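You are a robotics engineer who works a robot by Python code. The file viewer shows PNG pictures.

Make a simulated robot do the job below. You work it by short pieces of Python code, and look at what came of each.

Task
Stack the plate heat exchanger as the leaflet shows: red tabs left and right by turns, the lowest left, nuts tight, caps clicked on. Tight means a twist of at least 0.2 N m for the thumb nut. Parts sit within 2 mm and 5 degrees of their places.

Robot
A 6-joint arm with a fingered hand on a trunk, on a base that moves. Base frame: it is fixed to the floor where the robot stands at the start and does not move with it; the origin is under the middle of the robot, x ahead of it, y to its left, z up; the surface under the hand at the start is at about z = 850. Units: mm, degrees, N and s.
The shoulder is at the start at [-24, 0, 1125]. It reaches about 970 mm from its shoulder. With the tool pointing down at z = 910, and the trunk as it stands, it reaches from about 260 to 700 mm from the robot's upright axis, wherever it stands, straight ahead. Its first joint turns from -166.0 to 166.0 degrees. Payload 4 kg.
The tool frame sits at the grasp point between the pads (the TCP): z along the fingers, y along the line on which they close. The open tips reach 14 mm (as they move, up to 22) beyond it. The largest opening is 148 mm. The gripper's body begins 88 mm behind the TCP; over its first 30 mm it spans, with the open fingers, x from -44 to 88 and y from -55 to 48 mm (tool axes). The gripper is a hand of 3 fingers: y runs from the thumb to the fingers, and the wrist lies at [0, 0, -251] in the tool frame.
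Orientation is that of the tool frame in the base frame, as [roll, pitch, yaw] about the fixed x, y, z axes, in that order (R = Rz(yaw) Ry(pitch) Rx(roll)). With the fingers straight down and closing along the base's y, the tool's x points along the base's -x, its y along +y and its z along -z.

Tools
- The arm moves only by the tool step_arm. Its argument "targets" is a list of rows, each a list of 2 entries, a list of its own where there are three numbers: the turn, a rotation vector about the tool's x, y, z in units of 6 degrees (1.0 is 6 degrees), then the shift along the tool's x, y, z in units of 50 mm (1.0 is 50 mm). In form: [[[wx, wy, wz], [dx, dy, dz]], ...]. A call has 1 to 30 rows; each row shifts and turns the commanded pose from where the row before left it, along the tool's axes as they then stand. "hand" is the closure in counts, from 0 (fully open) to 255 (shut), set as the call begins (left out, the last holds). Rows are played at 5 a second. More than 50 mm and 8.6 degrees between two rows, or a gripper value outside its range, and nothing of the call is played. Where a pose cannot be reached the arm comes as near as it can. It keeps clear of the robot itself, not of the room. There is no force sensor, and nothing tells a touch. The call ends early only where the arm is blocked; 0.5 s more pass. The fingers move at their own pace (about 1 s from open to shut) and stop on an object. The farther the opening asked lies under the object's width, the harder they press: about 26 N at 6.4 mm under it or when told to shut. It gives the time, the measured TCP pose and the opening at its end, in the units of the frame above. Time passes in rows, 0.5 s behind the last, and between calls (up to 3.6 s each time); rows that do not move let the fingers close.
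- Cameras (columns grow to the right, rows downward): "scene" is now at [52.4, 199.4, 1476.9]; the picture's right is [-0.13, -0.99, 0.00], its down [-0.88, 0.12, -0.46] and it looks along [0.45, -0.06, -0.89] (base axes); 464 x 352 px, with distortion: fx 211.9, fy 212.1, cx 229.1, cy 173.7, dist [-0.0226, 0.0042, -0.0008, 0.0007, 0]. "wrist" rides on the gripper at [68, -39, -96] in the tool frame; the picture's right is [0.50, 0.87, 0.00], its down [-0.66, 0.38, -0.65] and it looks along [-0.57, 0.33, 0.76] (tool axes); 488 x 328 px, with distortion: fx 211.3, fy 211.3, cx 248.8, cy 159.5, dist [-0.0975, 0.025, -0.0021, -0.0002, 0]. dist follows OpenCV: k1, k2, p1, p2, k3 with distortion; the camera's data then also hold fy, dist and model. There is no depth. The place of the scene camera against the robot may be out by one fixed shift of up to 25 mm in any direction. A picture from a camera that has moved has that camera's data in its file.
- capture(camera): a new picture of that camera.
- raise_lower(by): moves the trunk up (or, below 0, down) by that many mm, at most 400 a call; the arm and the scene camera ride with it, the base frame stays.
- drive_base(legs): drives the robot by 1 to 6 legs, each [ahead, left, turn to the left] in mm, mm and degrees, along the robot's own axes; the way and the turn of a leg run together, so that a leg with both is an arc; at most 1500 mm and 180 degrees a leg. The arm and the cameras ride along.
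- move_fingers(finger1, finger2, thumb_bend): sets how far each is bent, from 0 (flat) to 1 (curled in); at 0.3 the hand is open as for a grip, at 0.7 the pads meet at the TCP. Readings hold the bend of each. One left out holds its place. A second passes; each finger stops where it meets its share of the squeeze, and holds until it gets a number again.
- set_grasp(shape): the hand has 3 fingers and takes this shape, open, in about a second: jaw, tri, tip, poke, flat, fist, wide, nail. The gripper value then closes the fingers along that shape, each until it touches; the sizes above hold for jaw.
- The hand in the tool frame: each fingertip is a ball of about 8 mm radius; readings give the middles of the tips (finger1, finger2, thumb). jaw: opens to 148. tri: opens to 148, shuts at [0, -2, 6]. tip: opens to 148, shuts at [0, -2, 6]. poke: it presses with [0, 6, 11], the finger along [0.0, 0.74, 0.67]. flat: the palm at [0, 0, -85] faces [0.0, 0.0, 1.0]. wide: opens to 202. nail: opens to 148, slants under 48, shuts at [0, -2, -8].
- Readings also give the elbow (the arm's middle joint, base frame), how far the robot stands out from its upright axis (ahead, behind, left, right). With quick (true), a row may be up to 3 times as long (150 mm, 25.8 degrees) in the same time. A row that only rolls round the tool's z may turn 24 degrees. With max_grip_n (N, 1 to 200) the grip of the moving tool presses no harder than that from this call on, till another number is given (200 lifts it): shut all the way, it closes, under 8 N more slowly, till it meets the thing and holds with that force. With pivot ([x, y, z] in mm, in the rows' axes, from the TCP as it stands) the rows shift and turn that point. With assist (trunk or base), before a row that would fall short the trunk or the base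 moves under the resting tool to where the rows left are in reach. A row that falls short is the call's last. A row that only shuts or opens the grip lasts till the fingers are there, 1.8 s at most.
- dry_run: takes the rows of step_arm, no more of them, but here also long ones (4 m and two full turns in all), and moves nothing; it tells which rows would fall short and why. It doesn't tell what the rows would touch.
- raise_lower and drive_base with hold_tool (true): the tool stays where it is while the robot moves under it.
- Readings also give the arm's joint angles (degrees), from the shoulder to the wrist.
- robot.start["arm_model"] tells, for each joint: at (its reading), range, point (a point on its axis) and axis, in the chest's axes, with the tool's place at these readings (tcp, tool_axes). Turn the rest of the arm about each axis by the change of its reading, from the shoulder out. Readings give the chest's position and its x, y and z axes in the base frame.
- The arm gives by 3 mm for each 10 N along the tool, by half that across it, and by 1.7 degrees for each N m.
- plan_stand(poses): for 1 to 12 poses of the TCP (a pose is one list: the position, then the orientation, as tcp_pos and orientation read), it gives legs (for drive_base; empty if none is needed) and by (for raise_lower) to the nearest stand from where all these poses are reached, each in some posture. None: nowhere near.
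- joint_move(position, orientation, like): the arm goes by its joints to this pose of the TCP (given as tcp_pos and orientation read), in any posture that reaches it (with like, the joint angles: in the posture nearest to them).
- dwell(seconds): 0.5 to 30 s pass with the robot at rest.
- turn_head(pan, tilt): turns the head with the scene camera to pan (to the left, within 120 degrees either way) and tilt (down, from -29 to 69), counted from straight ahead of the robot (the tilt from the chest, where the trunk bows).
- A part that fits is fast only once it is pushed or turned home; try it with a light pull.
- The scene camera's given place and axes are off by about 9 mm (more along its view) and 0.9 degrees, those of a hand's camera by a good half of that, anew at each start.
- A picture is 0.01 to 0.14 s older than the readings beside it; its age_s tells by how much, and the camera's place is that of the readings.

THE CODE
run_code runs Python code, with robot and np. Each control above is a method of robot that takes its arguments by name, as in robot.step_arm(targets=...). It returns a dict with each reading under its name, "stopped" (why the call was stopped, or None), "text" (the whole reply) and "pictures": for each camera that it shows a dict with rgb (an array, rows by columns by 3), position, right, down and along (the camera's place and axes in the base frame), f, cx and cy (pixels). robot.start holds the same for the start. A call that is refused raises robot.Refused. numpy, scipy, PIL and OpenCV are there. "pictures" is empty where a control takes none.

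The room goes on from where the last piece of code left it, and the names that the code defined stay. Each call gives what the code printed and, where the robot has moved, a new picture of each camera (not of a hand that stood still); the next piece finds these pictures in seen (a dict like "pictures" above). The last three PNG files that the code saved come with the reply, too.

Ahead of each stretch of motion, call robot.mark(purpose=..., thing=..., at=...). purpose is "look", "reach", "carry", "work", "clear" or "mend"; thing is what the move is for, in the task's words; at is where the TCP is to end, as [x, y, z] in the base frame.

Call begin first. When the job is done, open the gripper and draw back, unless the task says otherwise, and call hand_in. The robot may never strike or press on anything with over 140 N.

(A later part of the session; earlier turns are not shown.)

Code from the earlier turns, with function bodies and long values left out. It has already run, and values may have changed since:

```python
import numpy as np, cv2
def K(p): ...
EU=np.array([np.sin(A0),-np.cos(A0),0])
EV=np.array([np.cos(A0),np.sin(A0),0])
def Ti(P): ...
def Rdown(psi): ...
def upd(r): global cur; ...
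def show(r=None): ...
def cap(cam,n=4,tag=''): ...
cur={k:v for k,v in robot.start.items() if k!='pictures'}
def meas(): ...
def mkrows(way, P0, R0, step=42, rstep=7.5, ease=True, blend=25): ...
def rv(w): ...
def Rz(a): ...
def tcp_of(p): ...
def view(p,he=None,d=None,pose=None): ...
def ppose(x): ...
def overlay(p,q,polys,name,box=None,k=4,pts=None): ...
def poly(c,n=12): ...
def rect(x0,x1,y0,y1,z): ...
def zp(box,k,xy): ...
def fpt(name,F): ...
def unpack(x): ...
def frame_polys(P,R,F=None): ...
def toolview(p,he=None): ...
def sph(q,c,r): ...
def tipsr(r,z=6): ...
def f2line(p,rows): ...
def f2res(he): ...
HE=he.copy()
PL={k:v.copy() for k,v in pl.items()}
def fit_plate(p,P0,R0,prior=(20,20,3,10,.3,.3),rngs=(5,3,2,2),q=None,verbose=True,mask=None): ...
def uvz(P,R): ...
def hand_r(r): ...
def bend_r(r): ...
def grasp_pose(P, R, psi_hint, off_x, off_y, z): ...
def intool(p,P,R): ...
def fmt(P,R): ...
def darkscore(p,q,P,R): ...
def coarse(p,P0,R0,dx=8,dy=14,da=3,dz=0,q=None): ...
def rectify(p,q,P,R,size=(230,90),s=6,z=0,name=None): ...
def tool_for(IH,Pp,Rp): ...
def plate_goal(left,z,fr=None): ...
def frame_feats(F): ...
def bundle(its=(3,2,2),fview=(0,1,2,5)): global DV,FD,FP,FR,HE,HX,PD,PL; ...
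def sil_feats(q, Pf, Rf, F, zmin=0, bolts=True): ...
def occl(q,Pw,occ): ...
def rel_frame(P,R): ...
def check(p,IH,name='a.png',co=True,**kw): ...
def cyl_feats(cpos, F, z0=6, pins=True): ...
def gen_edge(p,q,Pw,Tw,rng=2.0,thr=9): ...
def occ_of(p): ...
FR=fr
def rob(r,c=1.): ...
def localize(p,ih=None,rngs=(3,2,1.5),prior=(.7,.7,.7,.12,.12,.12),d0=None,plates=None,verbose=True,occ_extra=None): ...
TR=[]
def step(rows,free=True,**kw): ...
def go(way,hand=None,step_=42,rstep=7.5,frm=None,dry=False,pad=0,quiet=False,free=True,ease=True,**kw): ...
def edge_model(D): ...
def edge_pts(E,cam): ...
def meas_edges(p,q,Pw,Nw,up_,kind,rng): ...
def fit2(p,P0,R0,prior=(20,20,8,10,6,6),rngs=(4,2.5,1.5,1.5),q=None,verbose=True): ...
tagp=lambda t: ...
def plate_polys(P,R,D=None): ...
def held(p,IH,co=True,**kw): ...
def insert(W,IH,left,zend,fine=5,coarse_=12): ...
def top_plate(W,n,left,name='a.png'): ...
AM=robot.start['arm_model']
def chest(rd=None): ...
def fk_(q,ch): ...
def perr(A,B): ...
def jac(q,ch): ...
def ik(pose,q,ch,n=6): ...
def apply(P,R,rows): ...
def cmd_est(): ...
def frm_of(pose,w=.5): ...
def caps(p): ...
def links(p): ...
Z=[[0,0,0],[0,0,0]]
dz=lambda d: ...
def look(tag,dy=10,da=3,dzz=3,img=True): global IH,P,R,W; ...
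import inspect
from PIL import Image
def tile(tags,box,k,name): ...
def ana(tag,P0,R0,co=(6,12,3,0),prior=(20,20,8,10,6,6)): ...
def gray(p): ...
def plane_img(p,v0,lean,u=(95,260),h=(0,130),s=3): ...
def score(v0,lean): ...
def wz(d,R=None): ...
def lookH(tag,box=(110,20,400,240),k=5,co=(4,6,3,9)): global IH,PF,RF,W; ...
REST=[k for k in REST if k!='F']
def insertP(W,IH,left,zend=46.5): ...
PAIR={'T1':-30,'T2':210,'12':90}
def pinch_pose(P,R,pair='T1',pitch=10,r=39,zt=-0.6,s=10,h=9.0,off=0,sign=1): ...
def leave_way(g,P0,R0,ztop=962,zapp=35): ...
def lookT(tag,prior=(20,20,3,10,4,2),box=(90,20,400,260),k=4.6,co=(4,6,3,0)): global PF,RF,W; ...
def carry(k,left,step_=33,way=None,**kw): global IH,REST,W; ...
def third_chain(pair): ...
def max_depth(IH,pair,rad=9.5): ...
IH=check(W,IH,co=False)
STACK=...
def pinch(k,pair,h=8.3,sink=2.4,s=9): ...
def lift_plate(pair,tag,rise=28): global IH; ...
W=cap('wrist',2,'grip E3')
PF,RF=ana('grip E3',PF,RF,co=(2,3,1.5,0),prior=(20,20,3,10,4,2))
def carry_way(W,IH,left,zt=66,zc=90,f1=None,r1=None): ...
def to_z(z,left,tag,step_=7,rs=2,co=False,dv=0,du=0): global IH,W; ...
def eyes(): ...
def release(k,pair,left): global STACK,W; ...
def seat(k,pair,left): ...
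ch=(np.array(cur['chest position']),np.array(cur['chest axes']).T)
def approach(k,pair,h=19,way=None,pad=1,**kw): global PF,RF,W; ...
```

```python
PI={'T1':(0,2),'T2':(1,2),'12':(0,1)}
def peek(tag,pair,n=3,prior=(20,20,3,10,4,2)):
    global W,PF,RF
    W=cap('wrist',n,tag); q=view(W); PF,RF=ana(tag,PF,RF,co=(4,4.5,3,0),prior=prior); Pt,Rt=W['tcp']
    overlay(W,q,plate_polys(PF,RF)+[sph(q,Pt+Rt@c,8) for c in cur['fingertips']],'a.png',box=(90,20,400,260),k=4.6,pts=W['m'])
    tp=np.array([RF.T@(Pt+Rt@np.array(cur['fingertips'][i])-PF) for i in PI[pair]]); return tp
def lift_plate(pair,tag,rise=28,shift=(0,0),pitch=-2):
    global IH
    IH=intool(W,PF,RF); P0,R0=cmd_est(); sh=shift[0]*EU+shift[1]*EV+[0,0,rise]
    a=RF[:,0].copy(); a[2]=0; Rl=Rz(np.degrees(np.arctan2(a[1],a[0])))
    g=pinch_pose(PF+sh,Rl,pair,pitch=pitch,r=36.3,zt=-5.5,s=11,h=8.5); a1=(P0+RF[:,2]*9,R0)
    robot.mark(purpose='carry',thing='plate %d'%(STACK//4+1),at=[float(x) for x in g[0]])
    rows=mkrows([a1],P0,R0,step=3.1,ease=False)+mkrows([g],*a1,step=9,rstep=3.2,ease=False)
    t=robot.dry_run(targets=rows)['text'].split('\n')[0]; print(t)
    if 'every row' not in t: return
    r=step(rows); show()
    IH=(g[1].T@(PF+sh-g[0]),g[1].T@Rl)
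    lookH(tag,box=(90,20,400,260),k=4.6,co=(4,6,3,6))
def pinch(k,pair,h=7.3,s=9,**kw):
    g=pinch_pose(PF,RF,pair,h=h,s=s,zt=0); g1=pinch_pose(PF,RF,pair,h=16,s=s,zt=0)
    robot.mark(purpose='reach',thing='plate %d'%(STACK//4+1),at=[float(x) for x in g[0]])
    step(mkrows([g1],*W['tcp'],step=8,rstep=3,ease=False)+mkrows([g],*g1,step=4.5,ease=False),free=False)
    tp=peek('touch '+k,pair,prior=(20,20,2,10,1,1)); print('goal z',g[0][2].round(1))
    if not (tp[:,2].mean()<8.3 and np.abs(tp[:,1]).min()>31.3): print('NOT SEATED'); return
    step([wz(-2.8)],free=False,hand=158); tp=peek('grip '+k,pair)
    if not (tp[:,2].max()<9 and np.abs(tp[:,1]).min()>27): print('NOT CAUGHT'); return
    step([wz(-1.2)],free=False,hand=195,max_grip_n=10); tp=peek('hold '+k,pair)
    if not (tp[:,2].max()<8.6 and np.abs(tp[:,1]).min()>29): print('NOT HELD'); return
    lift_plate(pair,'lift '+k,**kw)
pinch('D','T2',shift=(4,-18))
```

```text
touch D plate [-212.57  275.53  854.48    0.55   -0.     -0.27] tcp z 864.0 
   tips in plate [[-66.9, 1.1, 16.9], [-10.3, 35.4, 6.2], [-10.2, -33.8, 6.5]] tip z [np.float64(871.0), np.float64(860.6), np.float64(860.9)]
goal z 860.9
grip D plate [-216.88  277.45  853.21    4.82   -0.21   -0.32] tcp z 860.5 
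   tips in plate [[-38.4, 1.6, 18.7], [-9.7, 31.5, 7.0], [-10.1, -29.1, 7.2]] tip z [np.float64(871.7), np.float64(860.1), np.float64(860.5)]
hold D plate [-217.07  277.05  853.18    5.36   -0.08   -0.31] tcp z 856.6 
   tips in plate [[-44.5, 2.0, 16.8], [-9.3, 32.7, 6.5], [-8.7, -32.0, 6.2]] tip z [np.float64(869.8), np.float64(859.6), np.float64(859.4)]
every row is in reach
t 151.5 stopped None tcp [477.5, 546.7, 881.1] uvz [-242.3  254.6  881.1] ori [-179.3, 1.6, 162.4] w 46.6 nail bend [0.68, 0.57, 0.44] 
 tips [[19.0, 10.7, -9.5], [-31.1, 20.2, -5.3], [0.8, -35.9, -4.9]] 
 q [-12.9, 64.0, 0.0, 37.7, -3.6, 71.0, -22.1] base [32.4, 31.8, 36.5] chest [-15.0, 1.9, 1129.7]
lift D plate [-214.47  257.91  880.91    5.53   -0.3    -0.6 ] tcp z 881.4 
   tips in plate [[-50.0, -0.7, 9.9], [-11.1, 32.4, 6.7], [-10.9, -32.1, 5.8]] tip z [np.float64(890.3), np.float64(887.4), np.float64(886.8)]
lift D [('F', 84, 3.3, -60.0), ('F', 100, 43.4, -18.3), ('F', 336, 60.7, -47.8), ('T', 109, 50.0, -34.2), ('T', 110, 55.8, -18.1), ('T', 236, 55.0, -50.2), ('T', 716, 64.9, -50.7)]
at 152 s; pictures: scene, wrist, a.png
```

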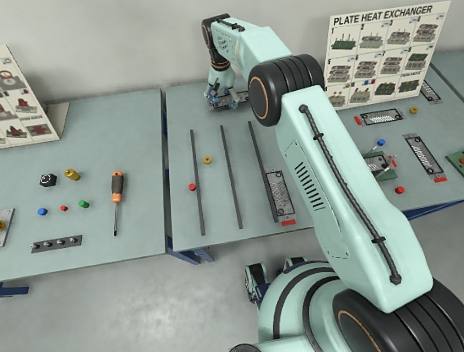

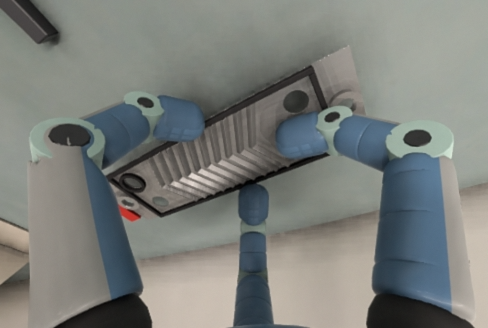

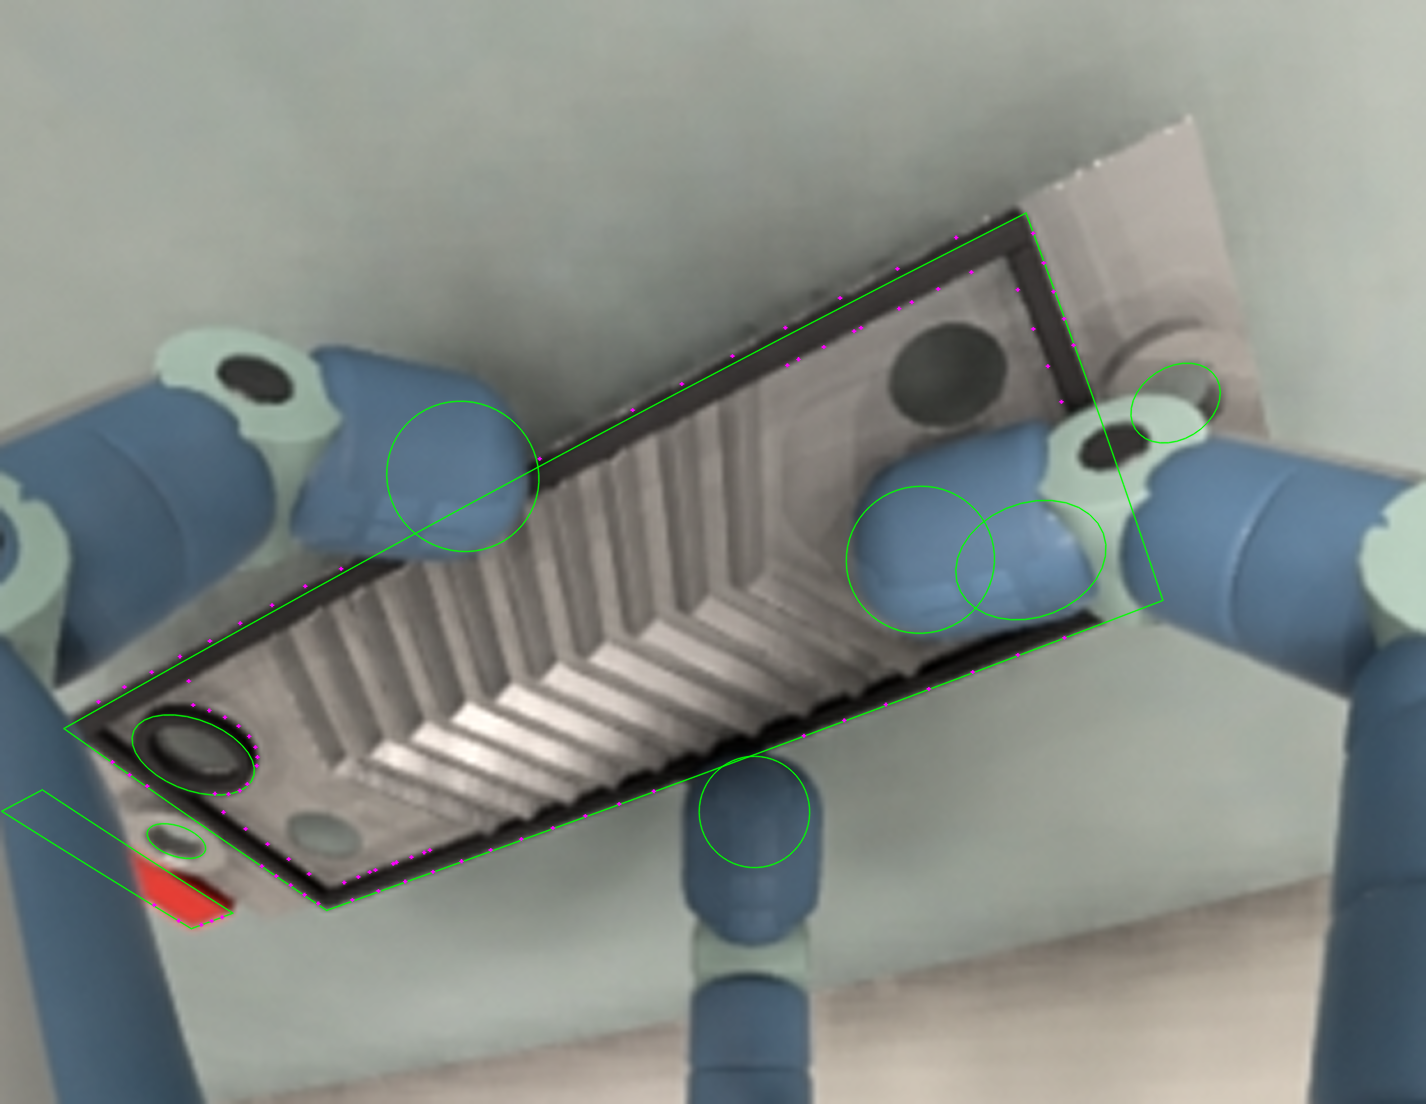

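```python
carry('D',False,zt=67)
hs=eyes()
if min(h[2] for h in hs)>57.5 and max(abs(h[1]) for h in hs)<6: to_z(59.5,False,'D at 59')
```

```text
18 every row is in reach
t 155.6 stopped None tcp [419.5, 41.9, 935.3] uvz [126.  -95.5 935.3] ori [-179.3, 1.2, 157.5] w 46.6 nail bend [0.69, 0.56, 0.44] 
 tips [[17.8, 11.2, -9.9], [-32.6, 19.6, -4.7], [0.8, -35.9, -4.9]] 
 q [33.1, 17.1, 0.0, 123.2, 5.5, 32.7, -68.7] base [32.5, 31.8, 36.5] chest [-14.8, 2.0, 1129.7]
 err uvz [-0.65  1.67  3.3 ] rot [-0.51  0.25  0.21]
fit2 n 61 inl 47 med 0.12 d [-0.08 -0.15  0.62  1.33 -0.1   1.39] sd [0.06 0.17 0.22 0.2  0.23 0.18]
in hand [ -23.52  -18.19   -5.39 -149.03    7.72    4.79] world [155.01 -99.   941.42  -0.45  -7.7    3.32]
loc d [-0.38 -0.03 -0.57  0.15  0.02 -0.01] sd [0.41 0.15 0.46 0.09 0.09 0.07] {'fr': (2, 0.35), 'G': (34, 0.19), 'cyl': (19, 0.22), 'H': (16, 0.2)}
plate in frame [ 0.2  -2.86 76.6 ] holes off L [ 0.36 -1.55 81.47] R [ 0.05 -4.17 71.72] roll 7.58
D at tips [('F', 107, 42.6, -18.7), ('F', 342, 60.1, -47.7), ('T', 109, 55.3, -17.9)]
156.9 [[17.5, 10.4, -10.5], [-32.6, 19.6, -4.7], [0.6, -34.9, -6.0]]
fit2 n 69 inl 54 med 0.11 d [-0.38  1.82 -1.21 -0.24  0.46  0.47] sd [0.06 0.19 0.23 0.17 0.22 0.16]
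in hand [ -23.93  -16.52   -3.99 -148.73    7.27    5.22] world [156.18 -96.06 927.36   0.11   0.56   0.08]
loc d [ 0.24 -0.21 -0.71  0.09  0.06 -0.04] sd [0.29 0.09 0.47 0.09 0.1  0.07] {'fr': (5, 0.16), 'G': (22, 0.1), 'cyl': (21, 0.15), 'H': (9, 0.57)}
plate in frame [ 1.92  0.44 62.42] holes off L [ 1.93  1.02 62.69] R [ 1.92 -0.14 62.15] roll -0.57
at 157 s; pictures: scene, wrist, a.png
```

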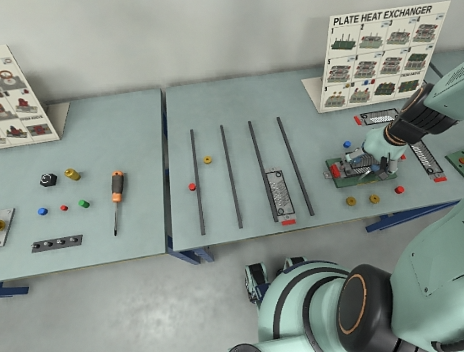

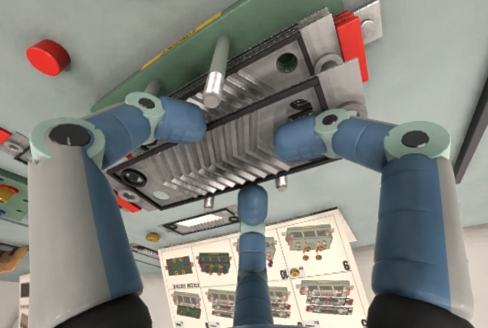

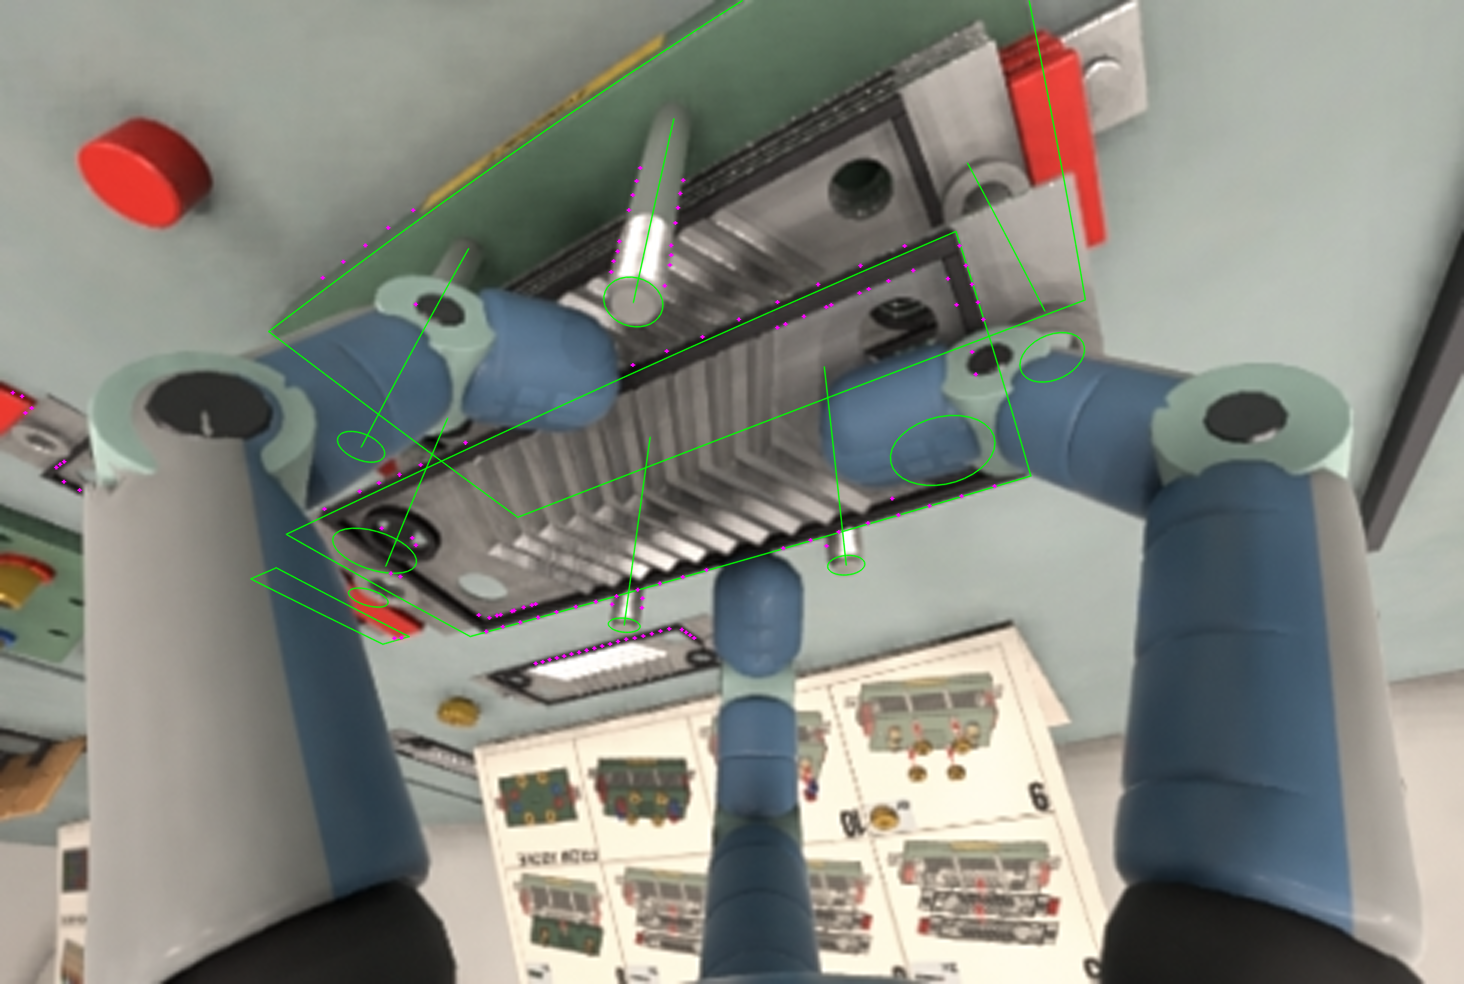

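```python
import io,contextlib
def held2(p,IH,pair):
    q=view(p); Pt,Rt=p['tcp']; best=None
    t=[np.array(p['rd']['fingertips'][i]) for i in PI[pair]]; at=np.array([np.cos(np.radians(PAIR[pair])),np.sin(np.radians(PAIR[pair])),0]); m=(t[0]+t[1])/2
    starts=[IH]
    for pit in (0,2.5,5,7.5):
      for yaw in (-1.5,1):
        for s in (10,12.5):
            a=Rz(yaw)@at; z=np.array([0,0,-1.]); R=np.c_[a,np.cross(z,a),z]@rv([0,pit,0]); starts.append((m+R@[s,0,-6.3],R))
    for ih in starts:
        with contextlib.redirect_stdout(io.StringIO()) as f: P,R=fit2(p,Pt+Rt@ih[0],Rt@ih[1],prior=(6,4,3,4,3,4),rngs=(3,2,1.5))
        o=f.getvalue().split(); sc=int(o[4])-.5*(int(o[2])-int(o[4]))
        if best is None or sc>best[0]: best=(sc,P,R)
    P,R=fit2(p,best[1],best[2],rngs=(1.5,1.5)); ih=intool(p,P,R)
    print('in hand',fmt(*ih),'tips in plate',[(ih[1].T@(np.array(c)-ih[0])).round(1).tolist() for c in p['rd']['fingertips']]); return P,R,ih
def check(p,IH,name='a.png',co=None,**kw):
    P,R,ih=held2(p,IH,CP); Pt,Rt=localize(p,ih,**kw); P,R=Pt+Rt@ih[0],Rt@ih[1]; rel_frame(P,R)
    if name: overlay(p,view(p,HE,p['d']),plate_polys(P,R)+frame_polys(*ppose(FR)),name,k=3,pts=np.vstack([p['lm'],p['m']]))
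    return ih
CP='T2'
_=check(tagp('D at tips'),IH,name=None)
IH=check(W,IH)
```

```text
fit2 n 85 inl 82 med 0.08 d [ 0.    0.   -0.01 -0.01  0.01 -0.01] sd [0.05 0.09 0.13 0.07 0.13 0.1 ]
in hand [ -25.42  -13.43    2.55 -148.21    1.56    3.96] tips in plate [[-50.5, -2.1, 8.9], [-11.8, 31.7, 7.3], [-10.9, -33.1, 5.8]]
loc d [-0.38 -0.03 -0.57  0.15  0.02 -0.01] sd [0.41 0.15 0.46 0.09 0.09 0.07] {'fr': (2, 0.35), 'G': (34, 0.19), 'cyl': (19, 0.22), 'H': (16, 0.2)}
plate in frame [-0.34  2.23 68.65] holes off L [-0.22  4.7  72.35] R [-0.47 -0.25 64.94] roll 1.36
fit2 n 93 inl 92 med 0.06 d [-0. -0.  0.  0. -0.  0.] sd [0.05 0.09 0.12 0.07 0.12 0.09]
in hand [ -25.36  -12.89    1.9  -148.24    2.92    4.78] tips in plate [[-49.6, -3.2, 8.1], [-11.5, 31.1, 7.3], [-11.1, -32.7, 5.3]]
loc d [ 0.24 -0.21 -0.71  0.09  0.06 -0.04] sd [0.29 0.09 0.47 0.09 0.1  0.07] {'fr': (5, 0.16), 'G': (22, 0.1), 'cyl': (21, 0.13), 'H': (9, 0.56)}
plate in frame [ 1.81  5.07 57.07] holes off L [ 1.82  6.41 56.82] R [ 1.8   3.72 57.32] roll -4.98
at 157 s; pictures: a.png
```

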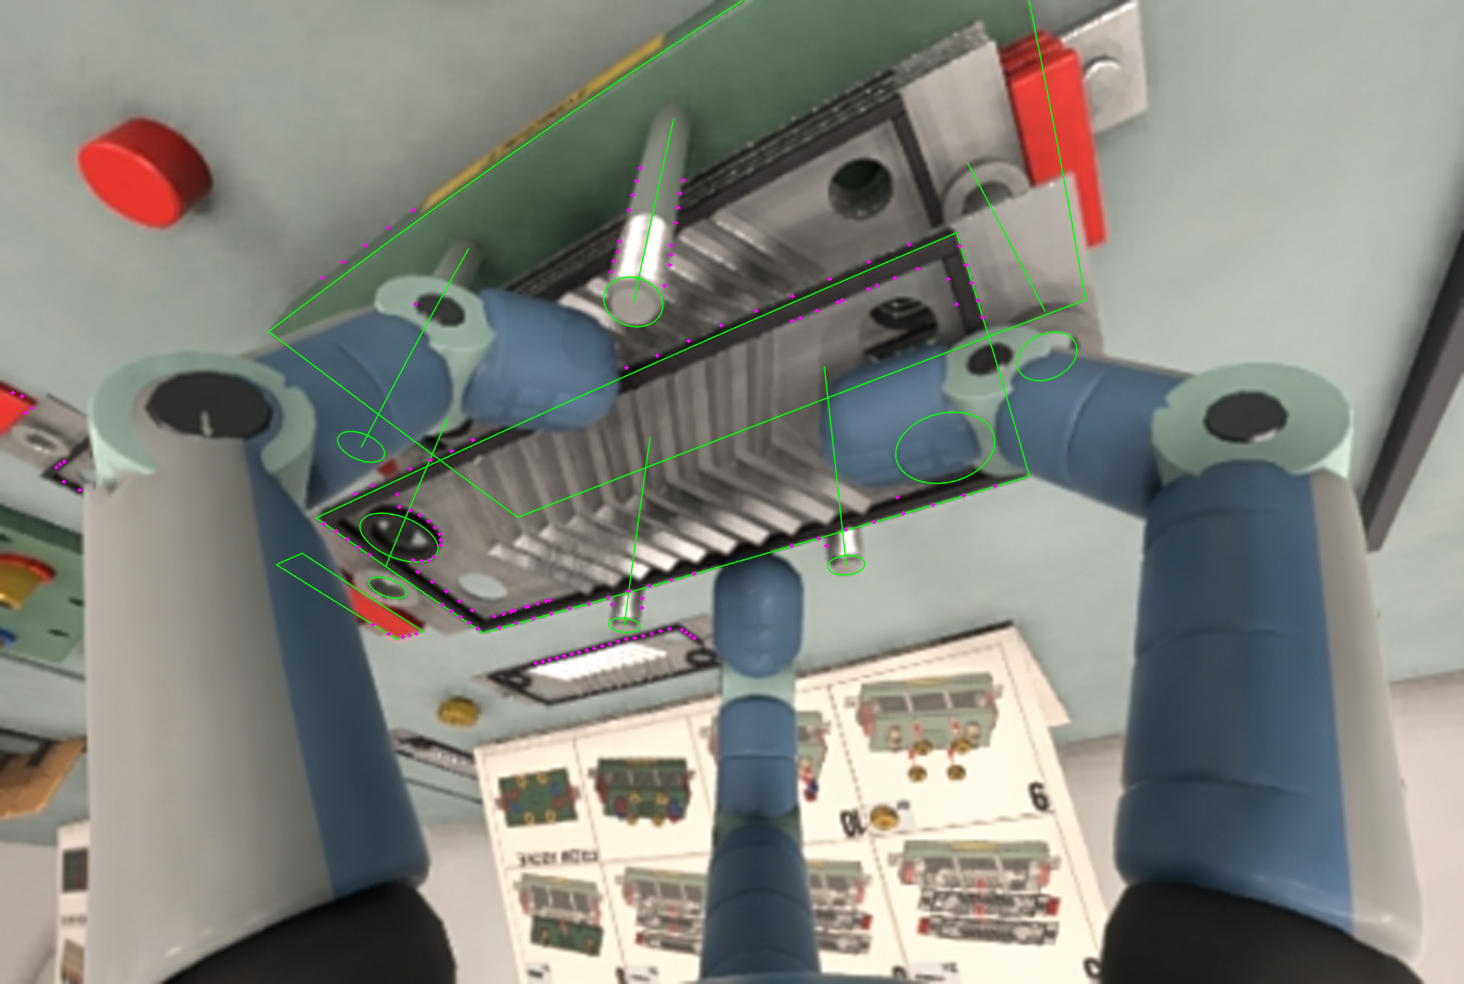

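```python
to_z(59.5,False,'D at 59b',step_=4,rs=2.5,du=.2,dv=.2)
hs=eyes()
```

```text
158.0 [[19.0, 11.2, -10.2], [-32.6, 19.6, -4.7], [0.5, -36.3, -4.3]]
fit2 n 83 inl 82 med 0.09 d [-0.    0.    0.    0.   -0.01  0.01] sd [0.05 0.09 0.13 0.08 0.13 0.09]
in hand [ -25.59  -13.12    2.45 -147.74    2.15    4.55] tips in plate [[-51.5, -3.5, 8.5], [-12.1, 31.2, 7.4], [-10.2, -33.7, 4.7]]
loc d [ 0.4  -0.15 -0.28  0.08  0.02  0.03] sd [0.28 0.09 0.47 0.09 0.1  0.05] {'fr': (4, 0.24), 'G': (27, 0.19), 'cyl': (24, 0.1), 'H': (13, 0.12)}
plate in frame [ 0.15  0.79 54.37] holes off L [ 0.15  1.51 54.67] R [ 0.14  0.06 54.06] roll -1.07
at 158 s; pictures: scene, wrist, a.png
```

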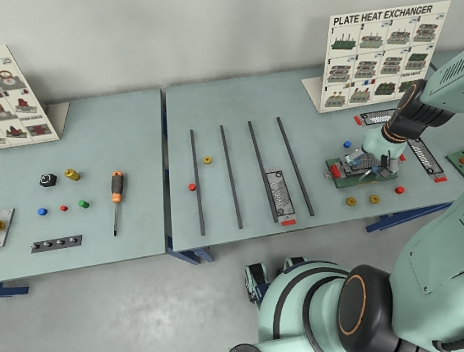

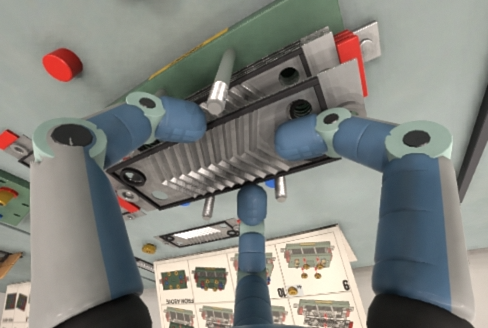

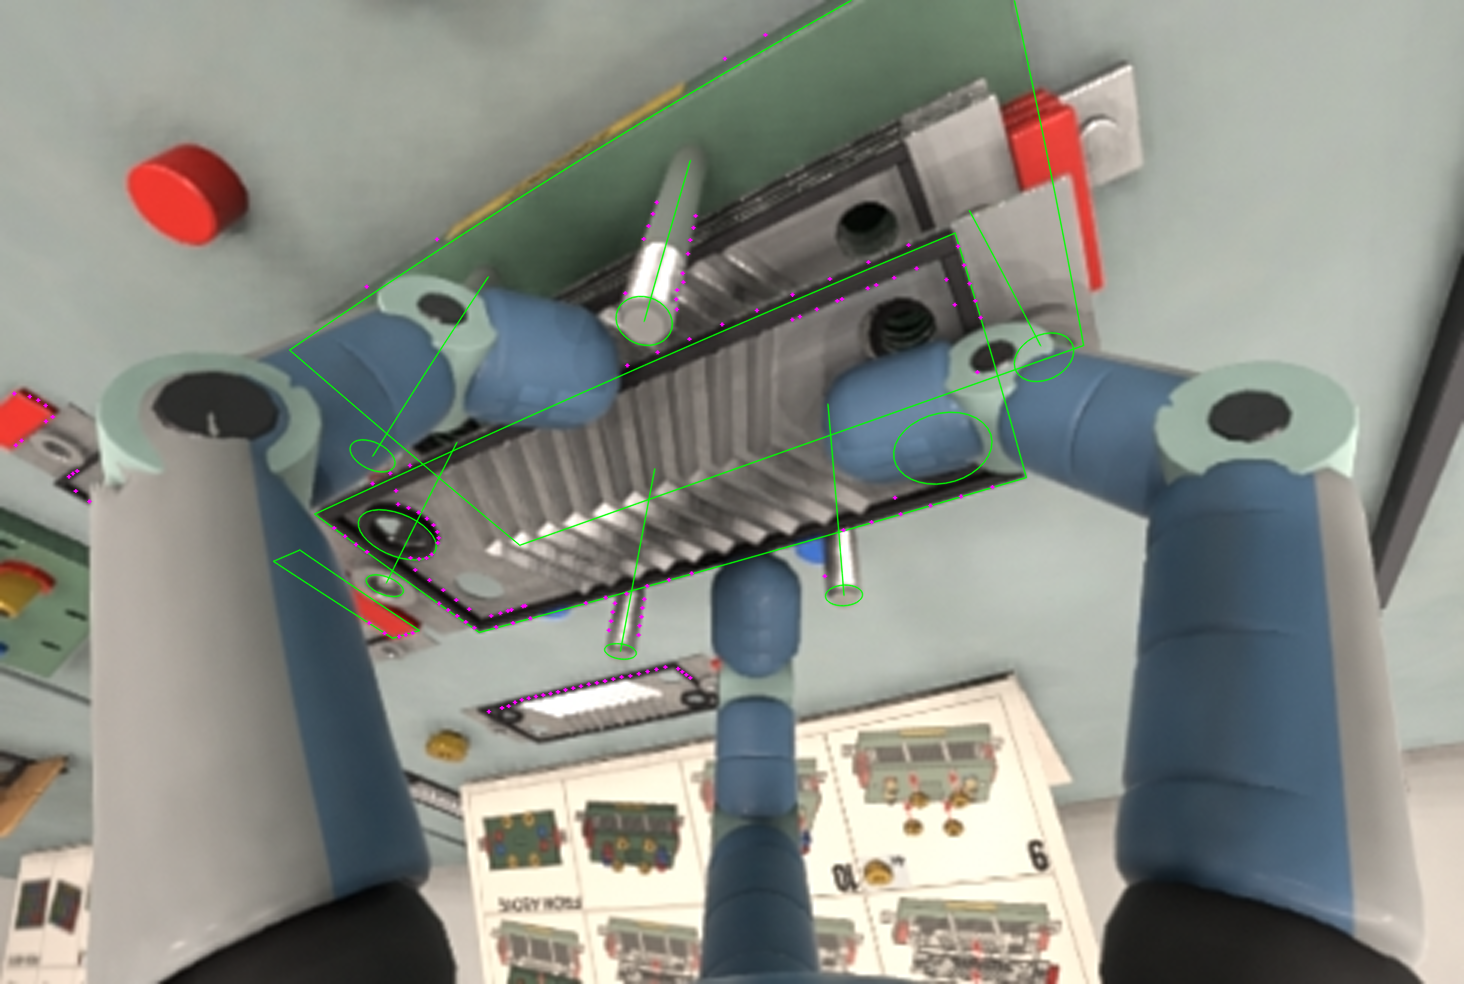

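```python
d=max_depth(IH,'T2')
Pg,Rg=plate_goal(False,53.5); a=tool_for(IH,Pg+EU*.3,Rg); Pg,Rg=plate_goal(False,54.4-min(d-.5,14)); b=tool_for(IH,Pg+EU*.3,Rg)
robot.mark(purpose='carry',thing='plate 6',at=[float(x) for x in b[0]])
step(mkrows([a],*W['loc'],ease=False)+mkrows([b],*a,step=4,ease=False)+[Z])
W=cap('wrist',4,'D on pins'); IH=check(W,IH); hs=eyes()
if all(h[2]<51.5 and abs(h[1])<1.6 for h in hs): release('D','T2',False)
```

```text
chain in plate [[-51.5, -3.5, 8.5], [-73.7, -4.5, 15.4], [-93.6, -6.0, 43.1]] max pin height 9.0
fit2 n 66 inl 63 med 0.09 d [ 0.01  0.    0.    0.   -0.01  0.  ] sd [0.71 0.32 0.45 0.1  0.33 0.13]
in hand [ -26.73  -13.37    3.22 -148.35    0.94    3.53] tips in plate [[-52.3, -1.9, 10.7], [-12.8, 31.0, 7.7], [-11.6, -33.9, 6.3]]
loc d [-0.15 -0.51 -0.28  0.07  0.07  0.03] sd [0.21 0.07 0.39 0.08 0.09 0.06] {'fr': (5, 0.31), 'G': (27, 0.13), 'cyl': (30, 0.15), 'H': (12, 0.17)}
plate in frame [ 2.11  0.95 45.14] holes off L [ 2.13  0.24 43.59] R [ 2.1   1.65 46.69] roll -1.25
at 159 s; pictures: scene, wrist, a.png
```

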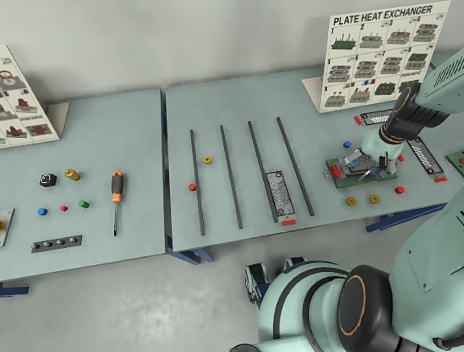

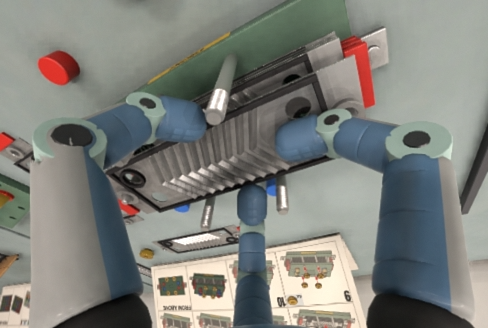

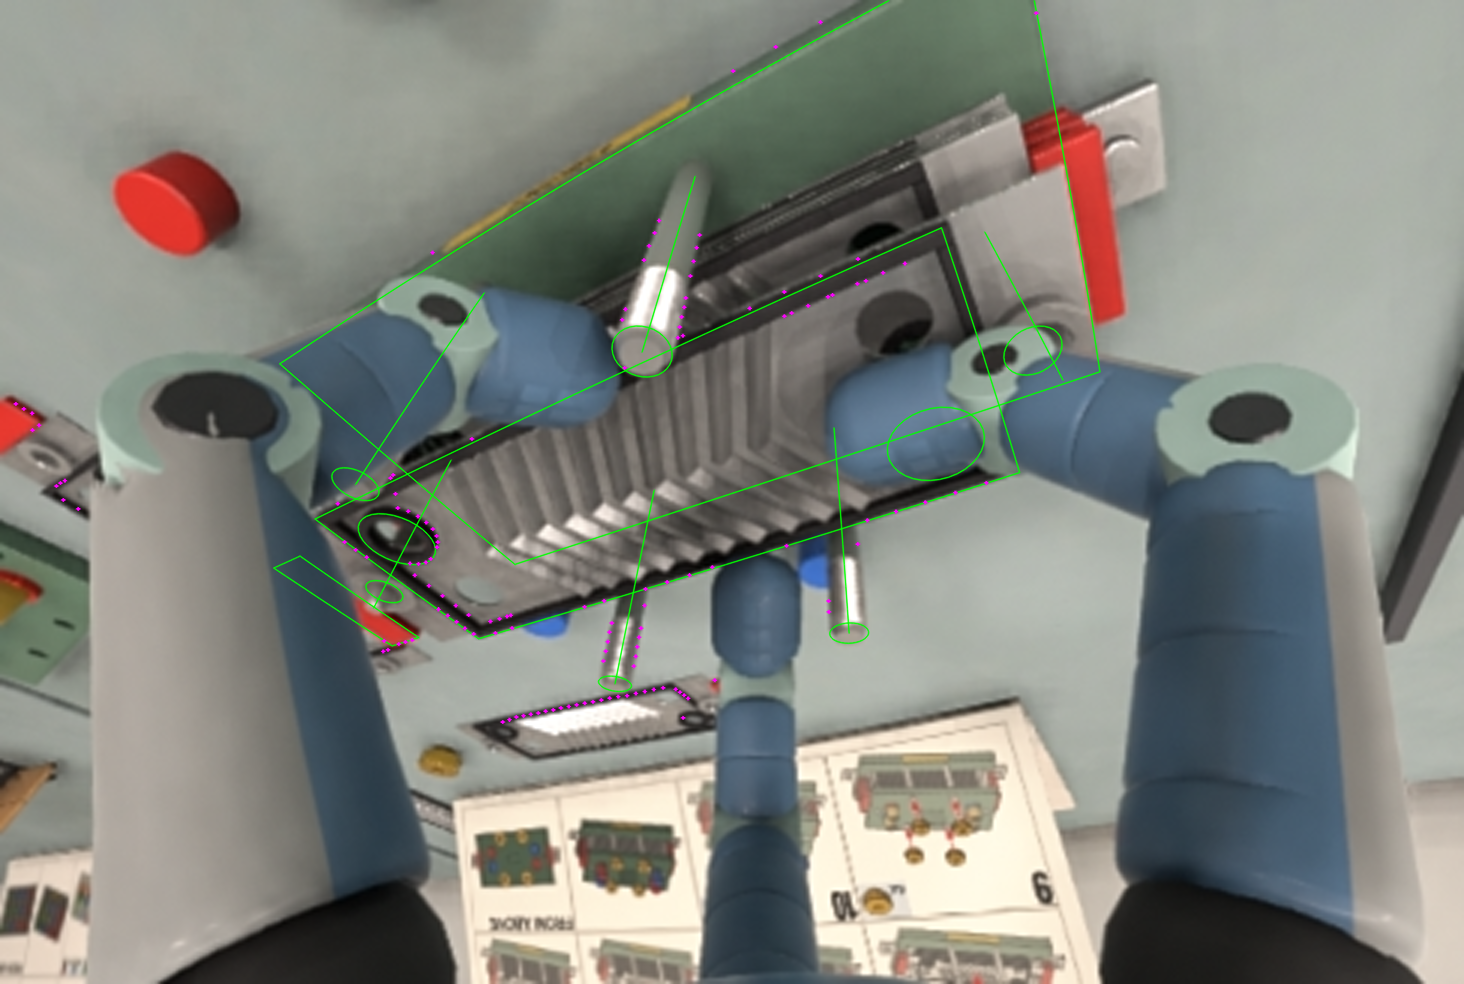

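```python
release('D','T2',False)
```

```text
t 160.3 stopped None tcp [418.2, 39.6, 910.8] uvz [127.  -98.  910.8] ori [-179.4, 5.2, 159.7] w 39.0 fingers bend [0.69, 0.51, 0.45] 
 tips [[18.0, 12.2, -10.7], [-37.7, 22.8, 0.6], [-0.7, -38.2, -3.7]] 
 q [32.1, 18.7, 0.0, 127.0, 3.0, 23.5, -67.8] base [32.5, 31.8, 36.5] chest [-13.5, 1.6, 1129.3]
loc d [-0.18 -0.55 -0.34  0.08  0.06  0.01] sd [0.15 0.06 0.39 0.08 0.09 0.05] {'fr': (5, 0.28), 'G': (27, 0.14), 'cyl': (46, 0.1), 'H': (17, 0.09)}
fit2 n 81 inl 78 med 0.08 d [0.01 0.39 0.93 0.27 0.36 0.14] sd [0.05 0.11 0.19 0.08 0.17 0.14]
plate in frame [ 0.01  0.39 22.78] holes off L [ 0.01  0.01 22.98] R [ 0.01  0.77 22.58] roll -0.36
at 160 s; pictures: scene, wrist, a.png
```

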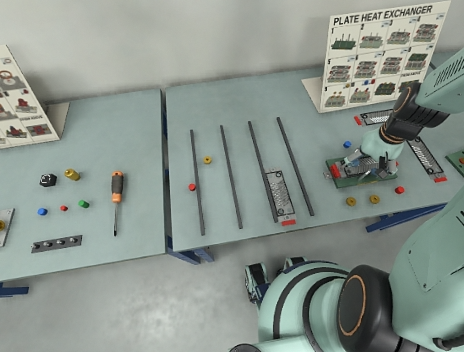

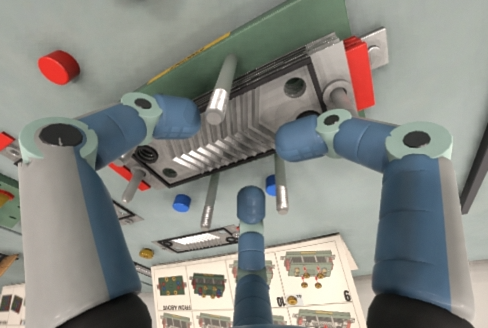

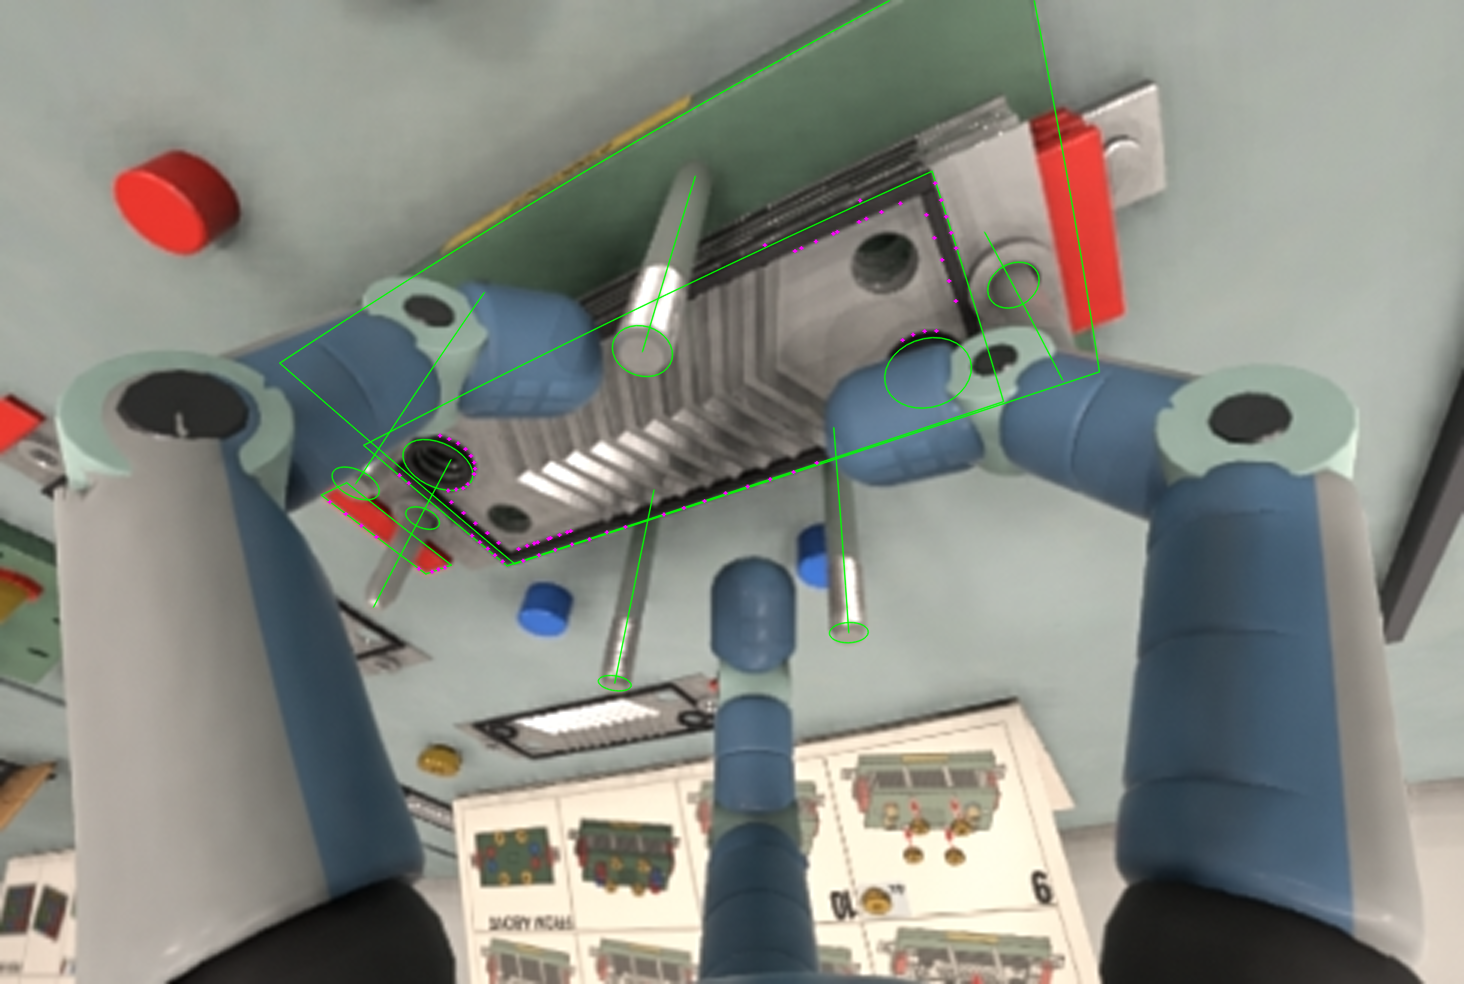

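```python
P0,R0=cmd_est(); a=P0+[0,0,42]; b=P0+[0,0,62]-EU*25+EV*10; Rb=Rdown(90)
robot.mark(purpose='clear',thing='plate 6',at=[float(x) for x in b])
go([(a,R0),(b,Rb)],frm=(P0,R0),hand=148,max_grip_n=200)
robot.mark(purpose='reach',thing='plate 7',at=[float(x) for x in b])
r=upd(robot.drive_base(legs=[[0,-440,0]],hold_tool=True)); show(); print(cur['text'])
```

```text
t 161.7 stopped None tcp [408.1, 65.9, 973.8] uvz [ 99.9 -90.2 973.8] ori [-180.0, -0.2, 180.0] w 62.2 nail bend [0.54, 0.54, 0.46] 
 tips [[34.4, 19.1, 0.4], [-33.9, 20.5, 0.4], [-0.8, -38.5, -0.1]] 
 q [30.7, 11.9, 0.0, 122.5, 6.2, 39.3, -89.0] base [32.4, 31.8, 36.5] chest [-13.6, 1.7, 1129.3]
 err uvz [-1.02 -1.59  0.44] rot [-0.   0.2 -0. ]
t 171.0 stopped None tcp [415.3, 58.3, 973.6] uvz [110.3 -89.  973.6] ori [180.0, -0.2, 180.0] w 62.2 nail bend [0.54, 0.54, 0.46] 
 tips [[34.4, 19.1, 0.4], [-33.9, 20.5, 0.4], [-0.8, -38.5, -0.1]] 
 q [-35.8, 15.0, 0.0, 118.1, -6.6, 40.9, -13.0] base [295.5, -328.7, 36.5] chest [252.4, -360.7, 1129.3]
time_s: 171.0
tcp_pos: [415.3, 58.3, 973.6]
orientation: [180.0, -0.2, 180.0]
gripper_width: 62.2
shape: nail
bend: [0.54, 0.54, 0.46]
fingertips: [[34.4, 19.1, 0.4], [-33.9, 20.5, 0.4], [-0.8, -38.5, -0.1]]
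joint angles: [-35.8, 15.0, 0.0, 118.1, -6.6, 40.9, -13.0]
elbow: [354.3, -189.5, 1458.4]
trunk travel left (down, up): [-275.0, 42.0]
robot x, y, heading: [295.5, -328.7, 36.5]
stands out: [405.0, 278.0, 342.0, 260.0]
chest position: [252.4, -360.7, 1129.3]
chest axes: [[0.799, 0.5867, -0.1322], [-0.5919, 0.806, -0.0001], [0.1065, 0.0784, 0.9912]]
head pan, tilt: [-7.6, 62.7]
at 171 s; pictures: scene, wrist
```

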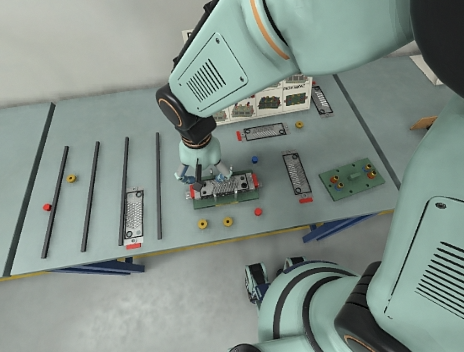

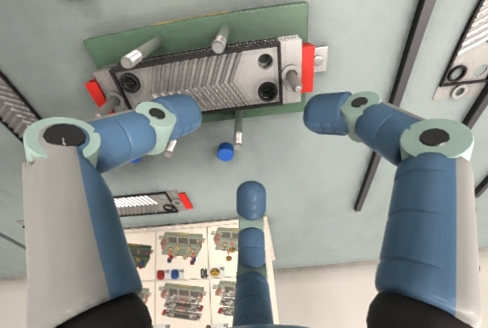

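```python
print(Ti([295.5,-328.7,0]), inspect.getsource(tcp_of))
CH=(np.array(cur['chest position']),np.array(cur['chest axes']).T)
W=cap('wrist',4,'stand2'); S=cap('scene',6,'stand2 S'); view(W); TR.clear(); TR0=W['tcp']
print('tcp_of-meas',perr(W['tcp'],meas()).round(2))
localize(W,rngs=(8,5,3,2,1.5),prior=(10,10,3,.3,.3,1)); top_plate(W,6,False)
q=view(W,HE,W['d']); overlay(W,q,plate_polys(*plate_goal(False,22.7))+frame_polys(*ppose(FR))+sum([plate_polys(*ppose(PL[k])) for k in REST],[]),'a.png',k=3,pts=W['lm'])
Image.fromarray(S['rgb']).crop((100,60,400,260)).resize((1500,1000),Image.BICUBIC).save('b.png')
```

```text
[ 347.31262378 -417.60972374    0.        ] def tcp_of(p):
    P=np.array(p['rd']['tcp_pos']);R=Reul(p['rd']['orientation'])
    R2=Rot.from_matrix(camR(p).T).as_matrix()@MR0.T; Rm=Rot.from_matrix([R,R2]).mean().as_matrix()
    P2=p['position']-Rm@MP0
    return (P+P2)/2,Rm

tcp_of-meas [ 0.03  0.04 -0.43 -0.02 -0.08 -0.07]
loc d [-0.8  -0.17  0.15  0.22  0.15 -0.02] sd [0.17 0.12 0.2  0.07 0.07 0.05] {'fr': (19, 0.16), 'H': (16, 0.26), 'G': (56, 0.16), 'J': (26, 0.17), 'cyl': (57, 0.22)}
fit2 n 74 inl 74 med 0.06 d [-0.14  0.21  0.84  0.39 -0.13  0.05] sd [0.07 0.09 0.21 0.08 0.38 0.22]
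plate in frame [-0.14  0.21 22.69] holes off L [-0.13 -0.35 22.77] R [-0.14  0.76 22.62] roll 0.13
at 171 s; pictures: a.png, b.png
```

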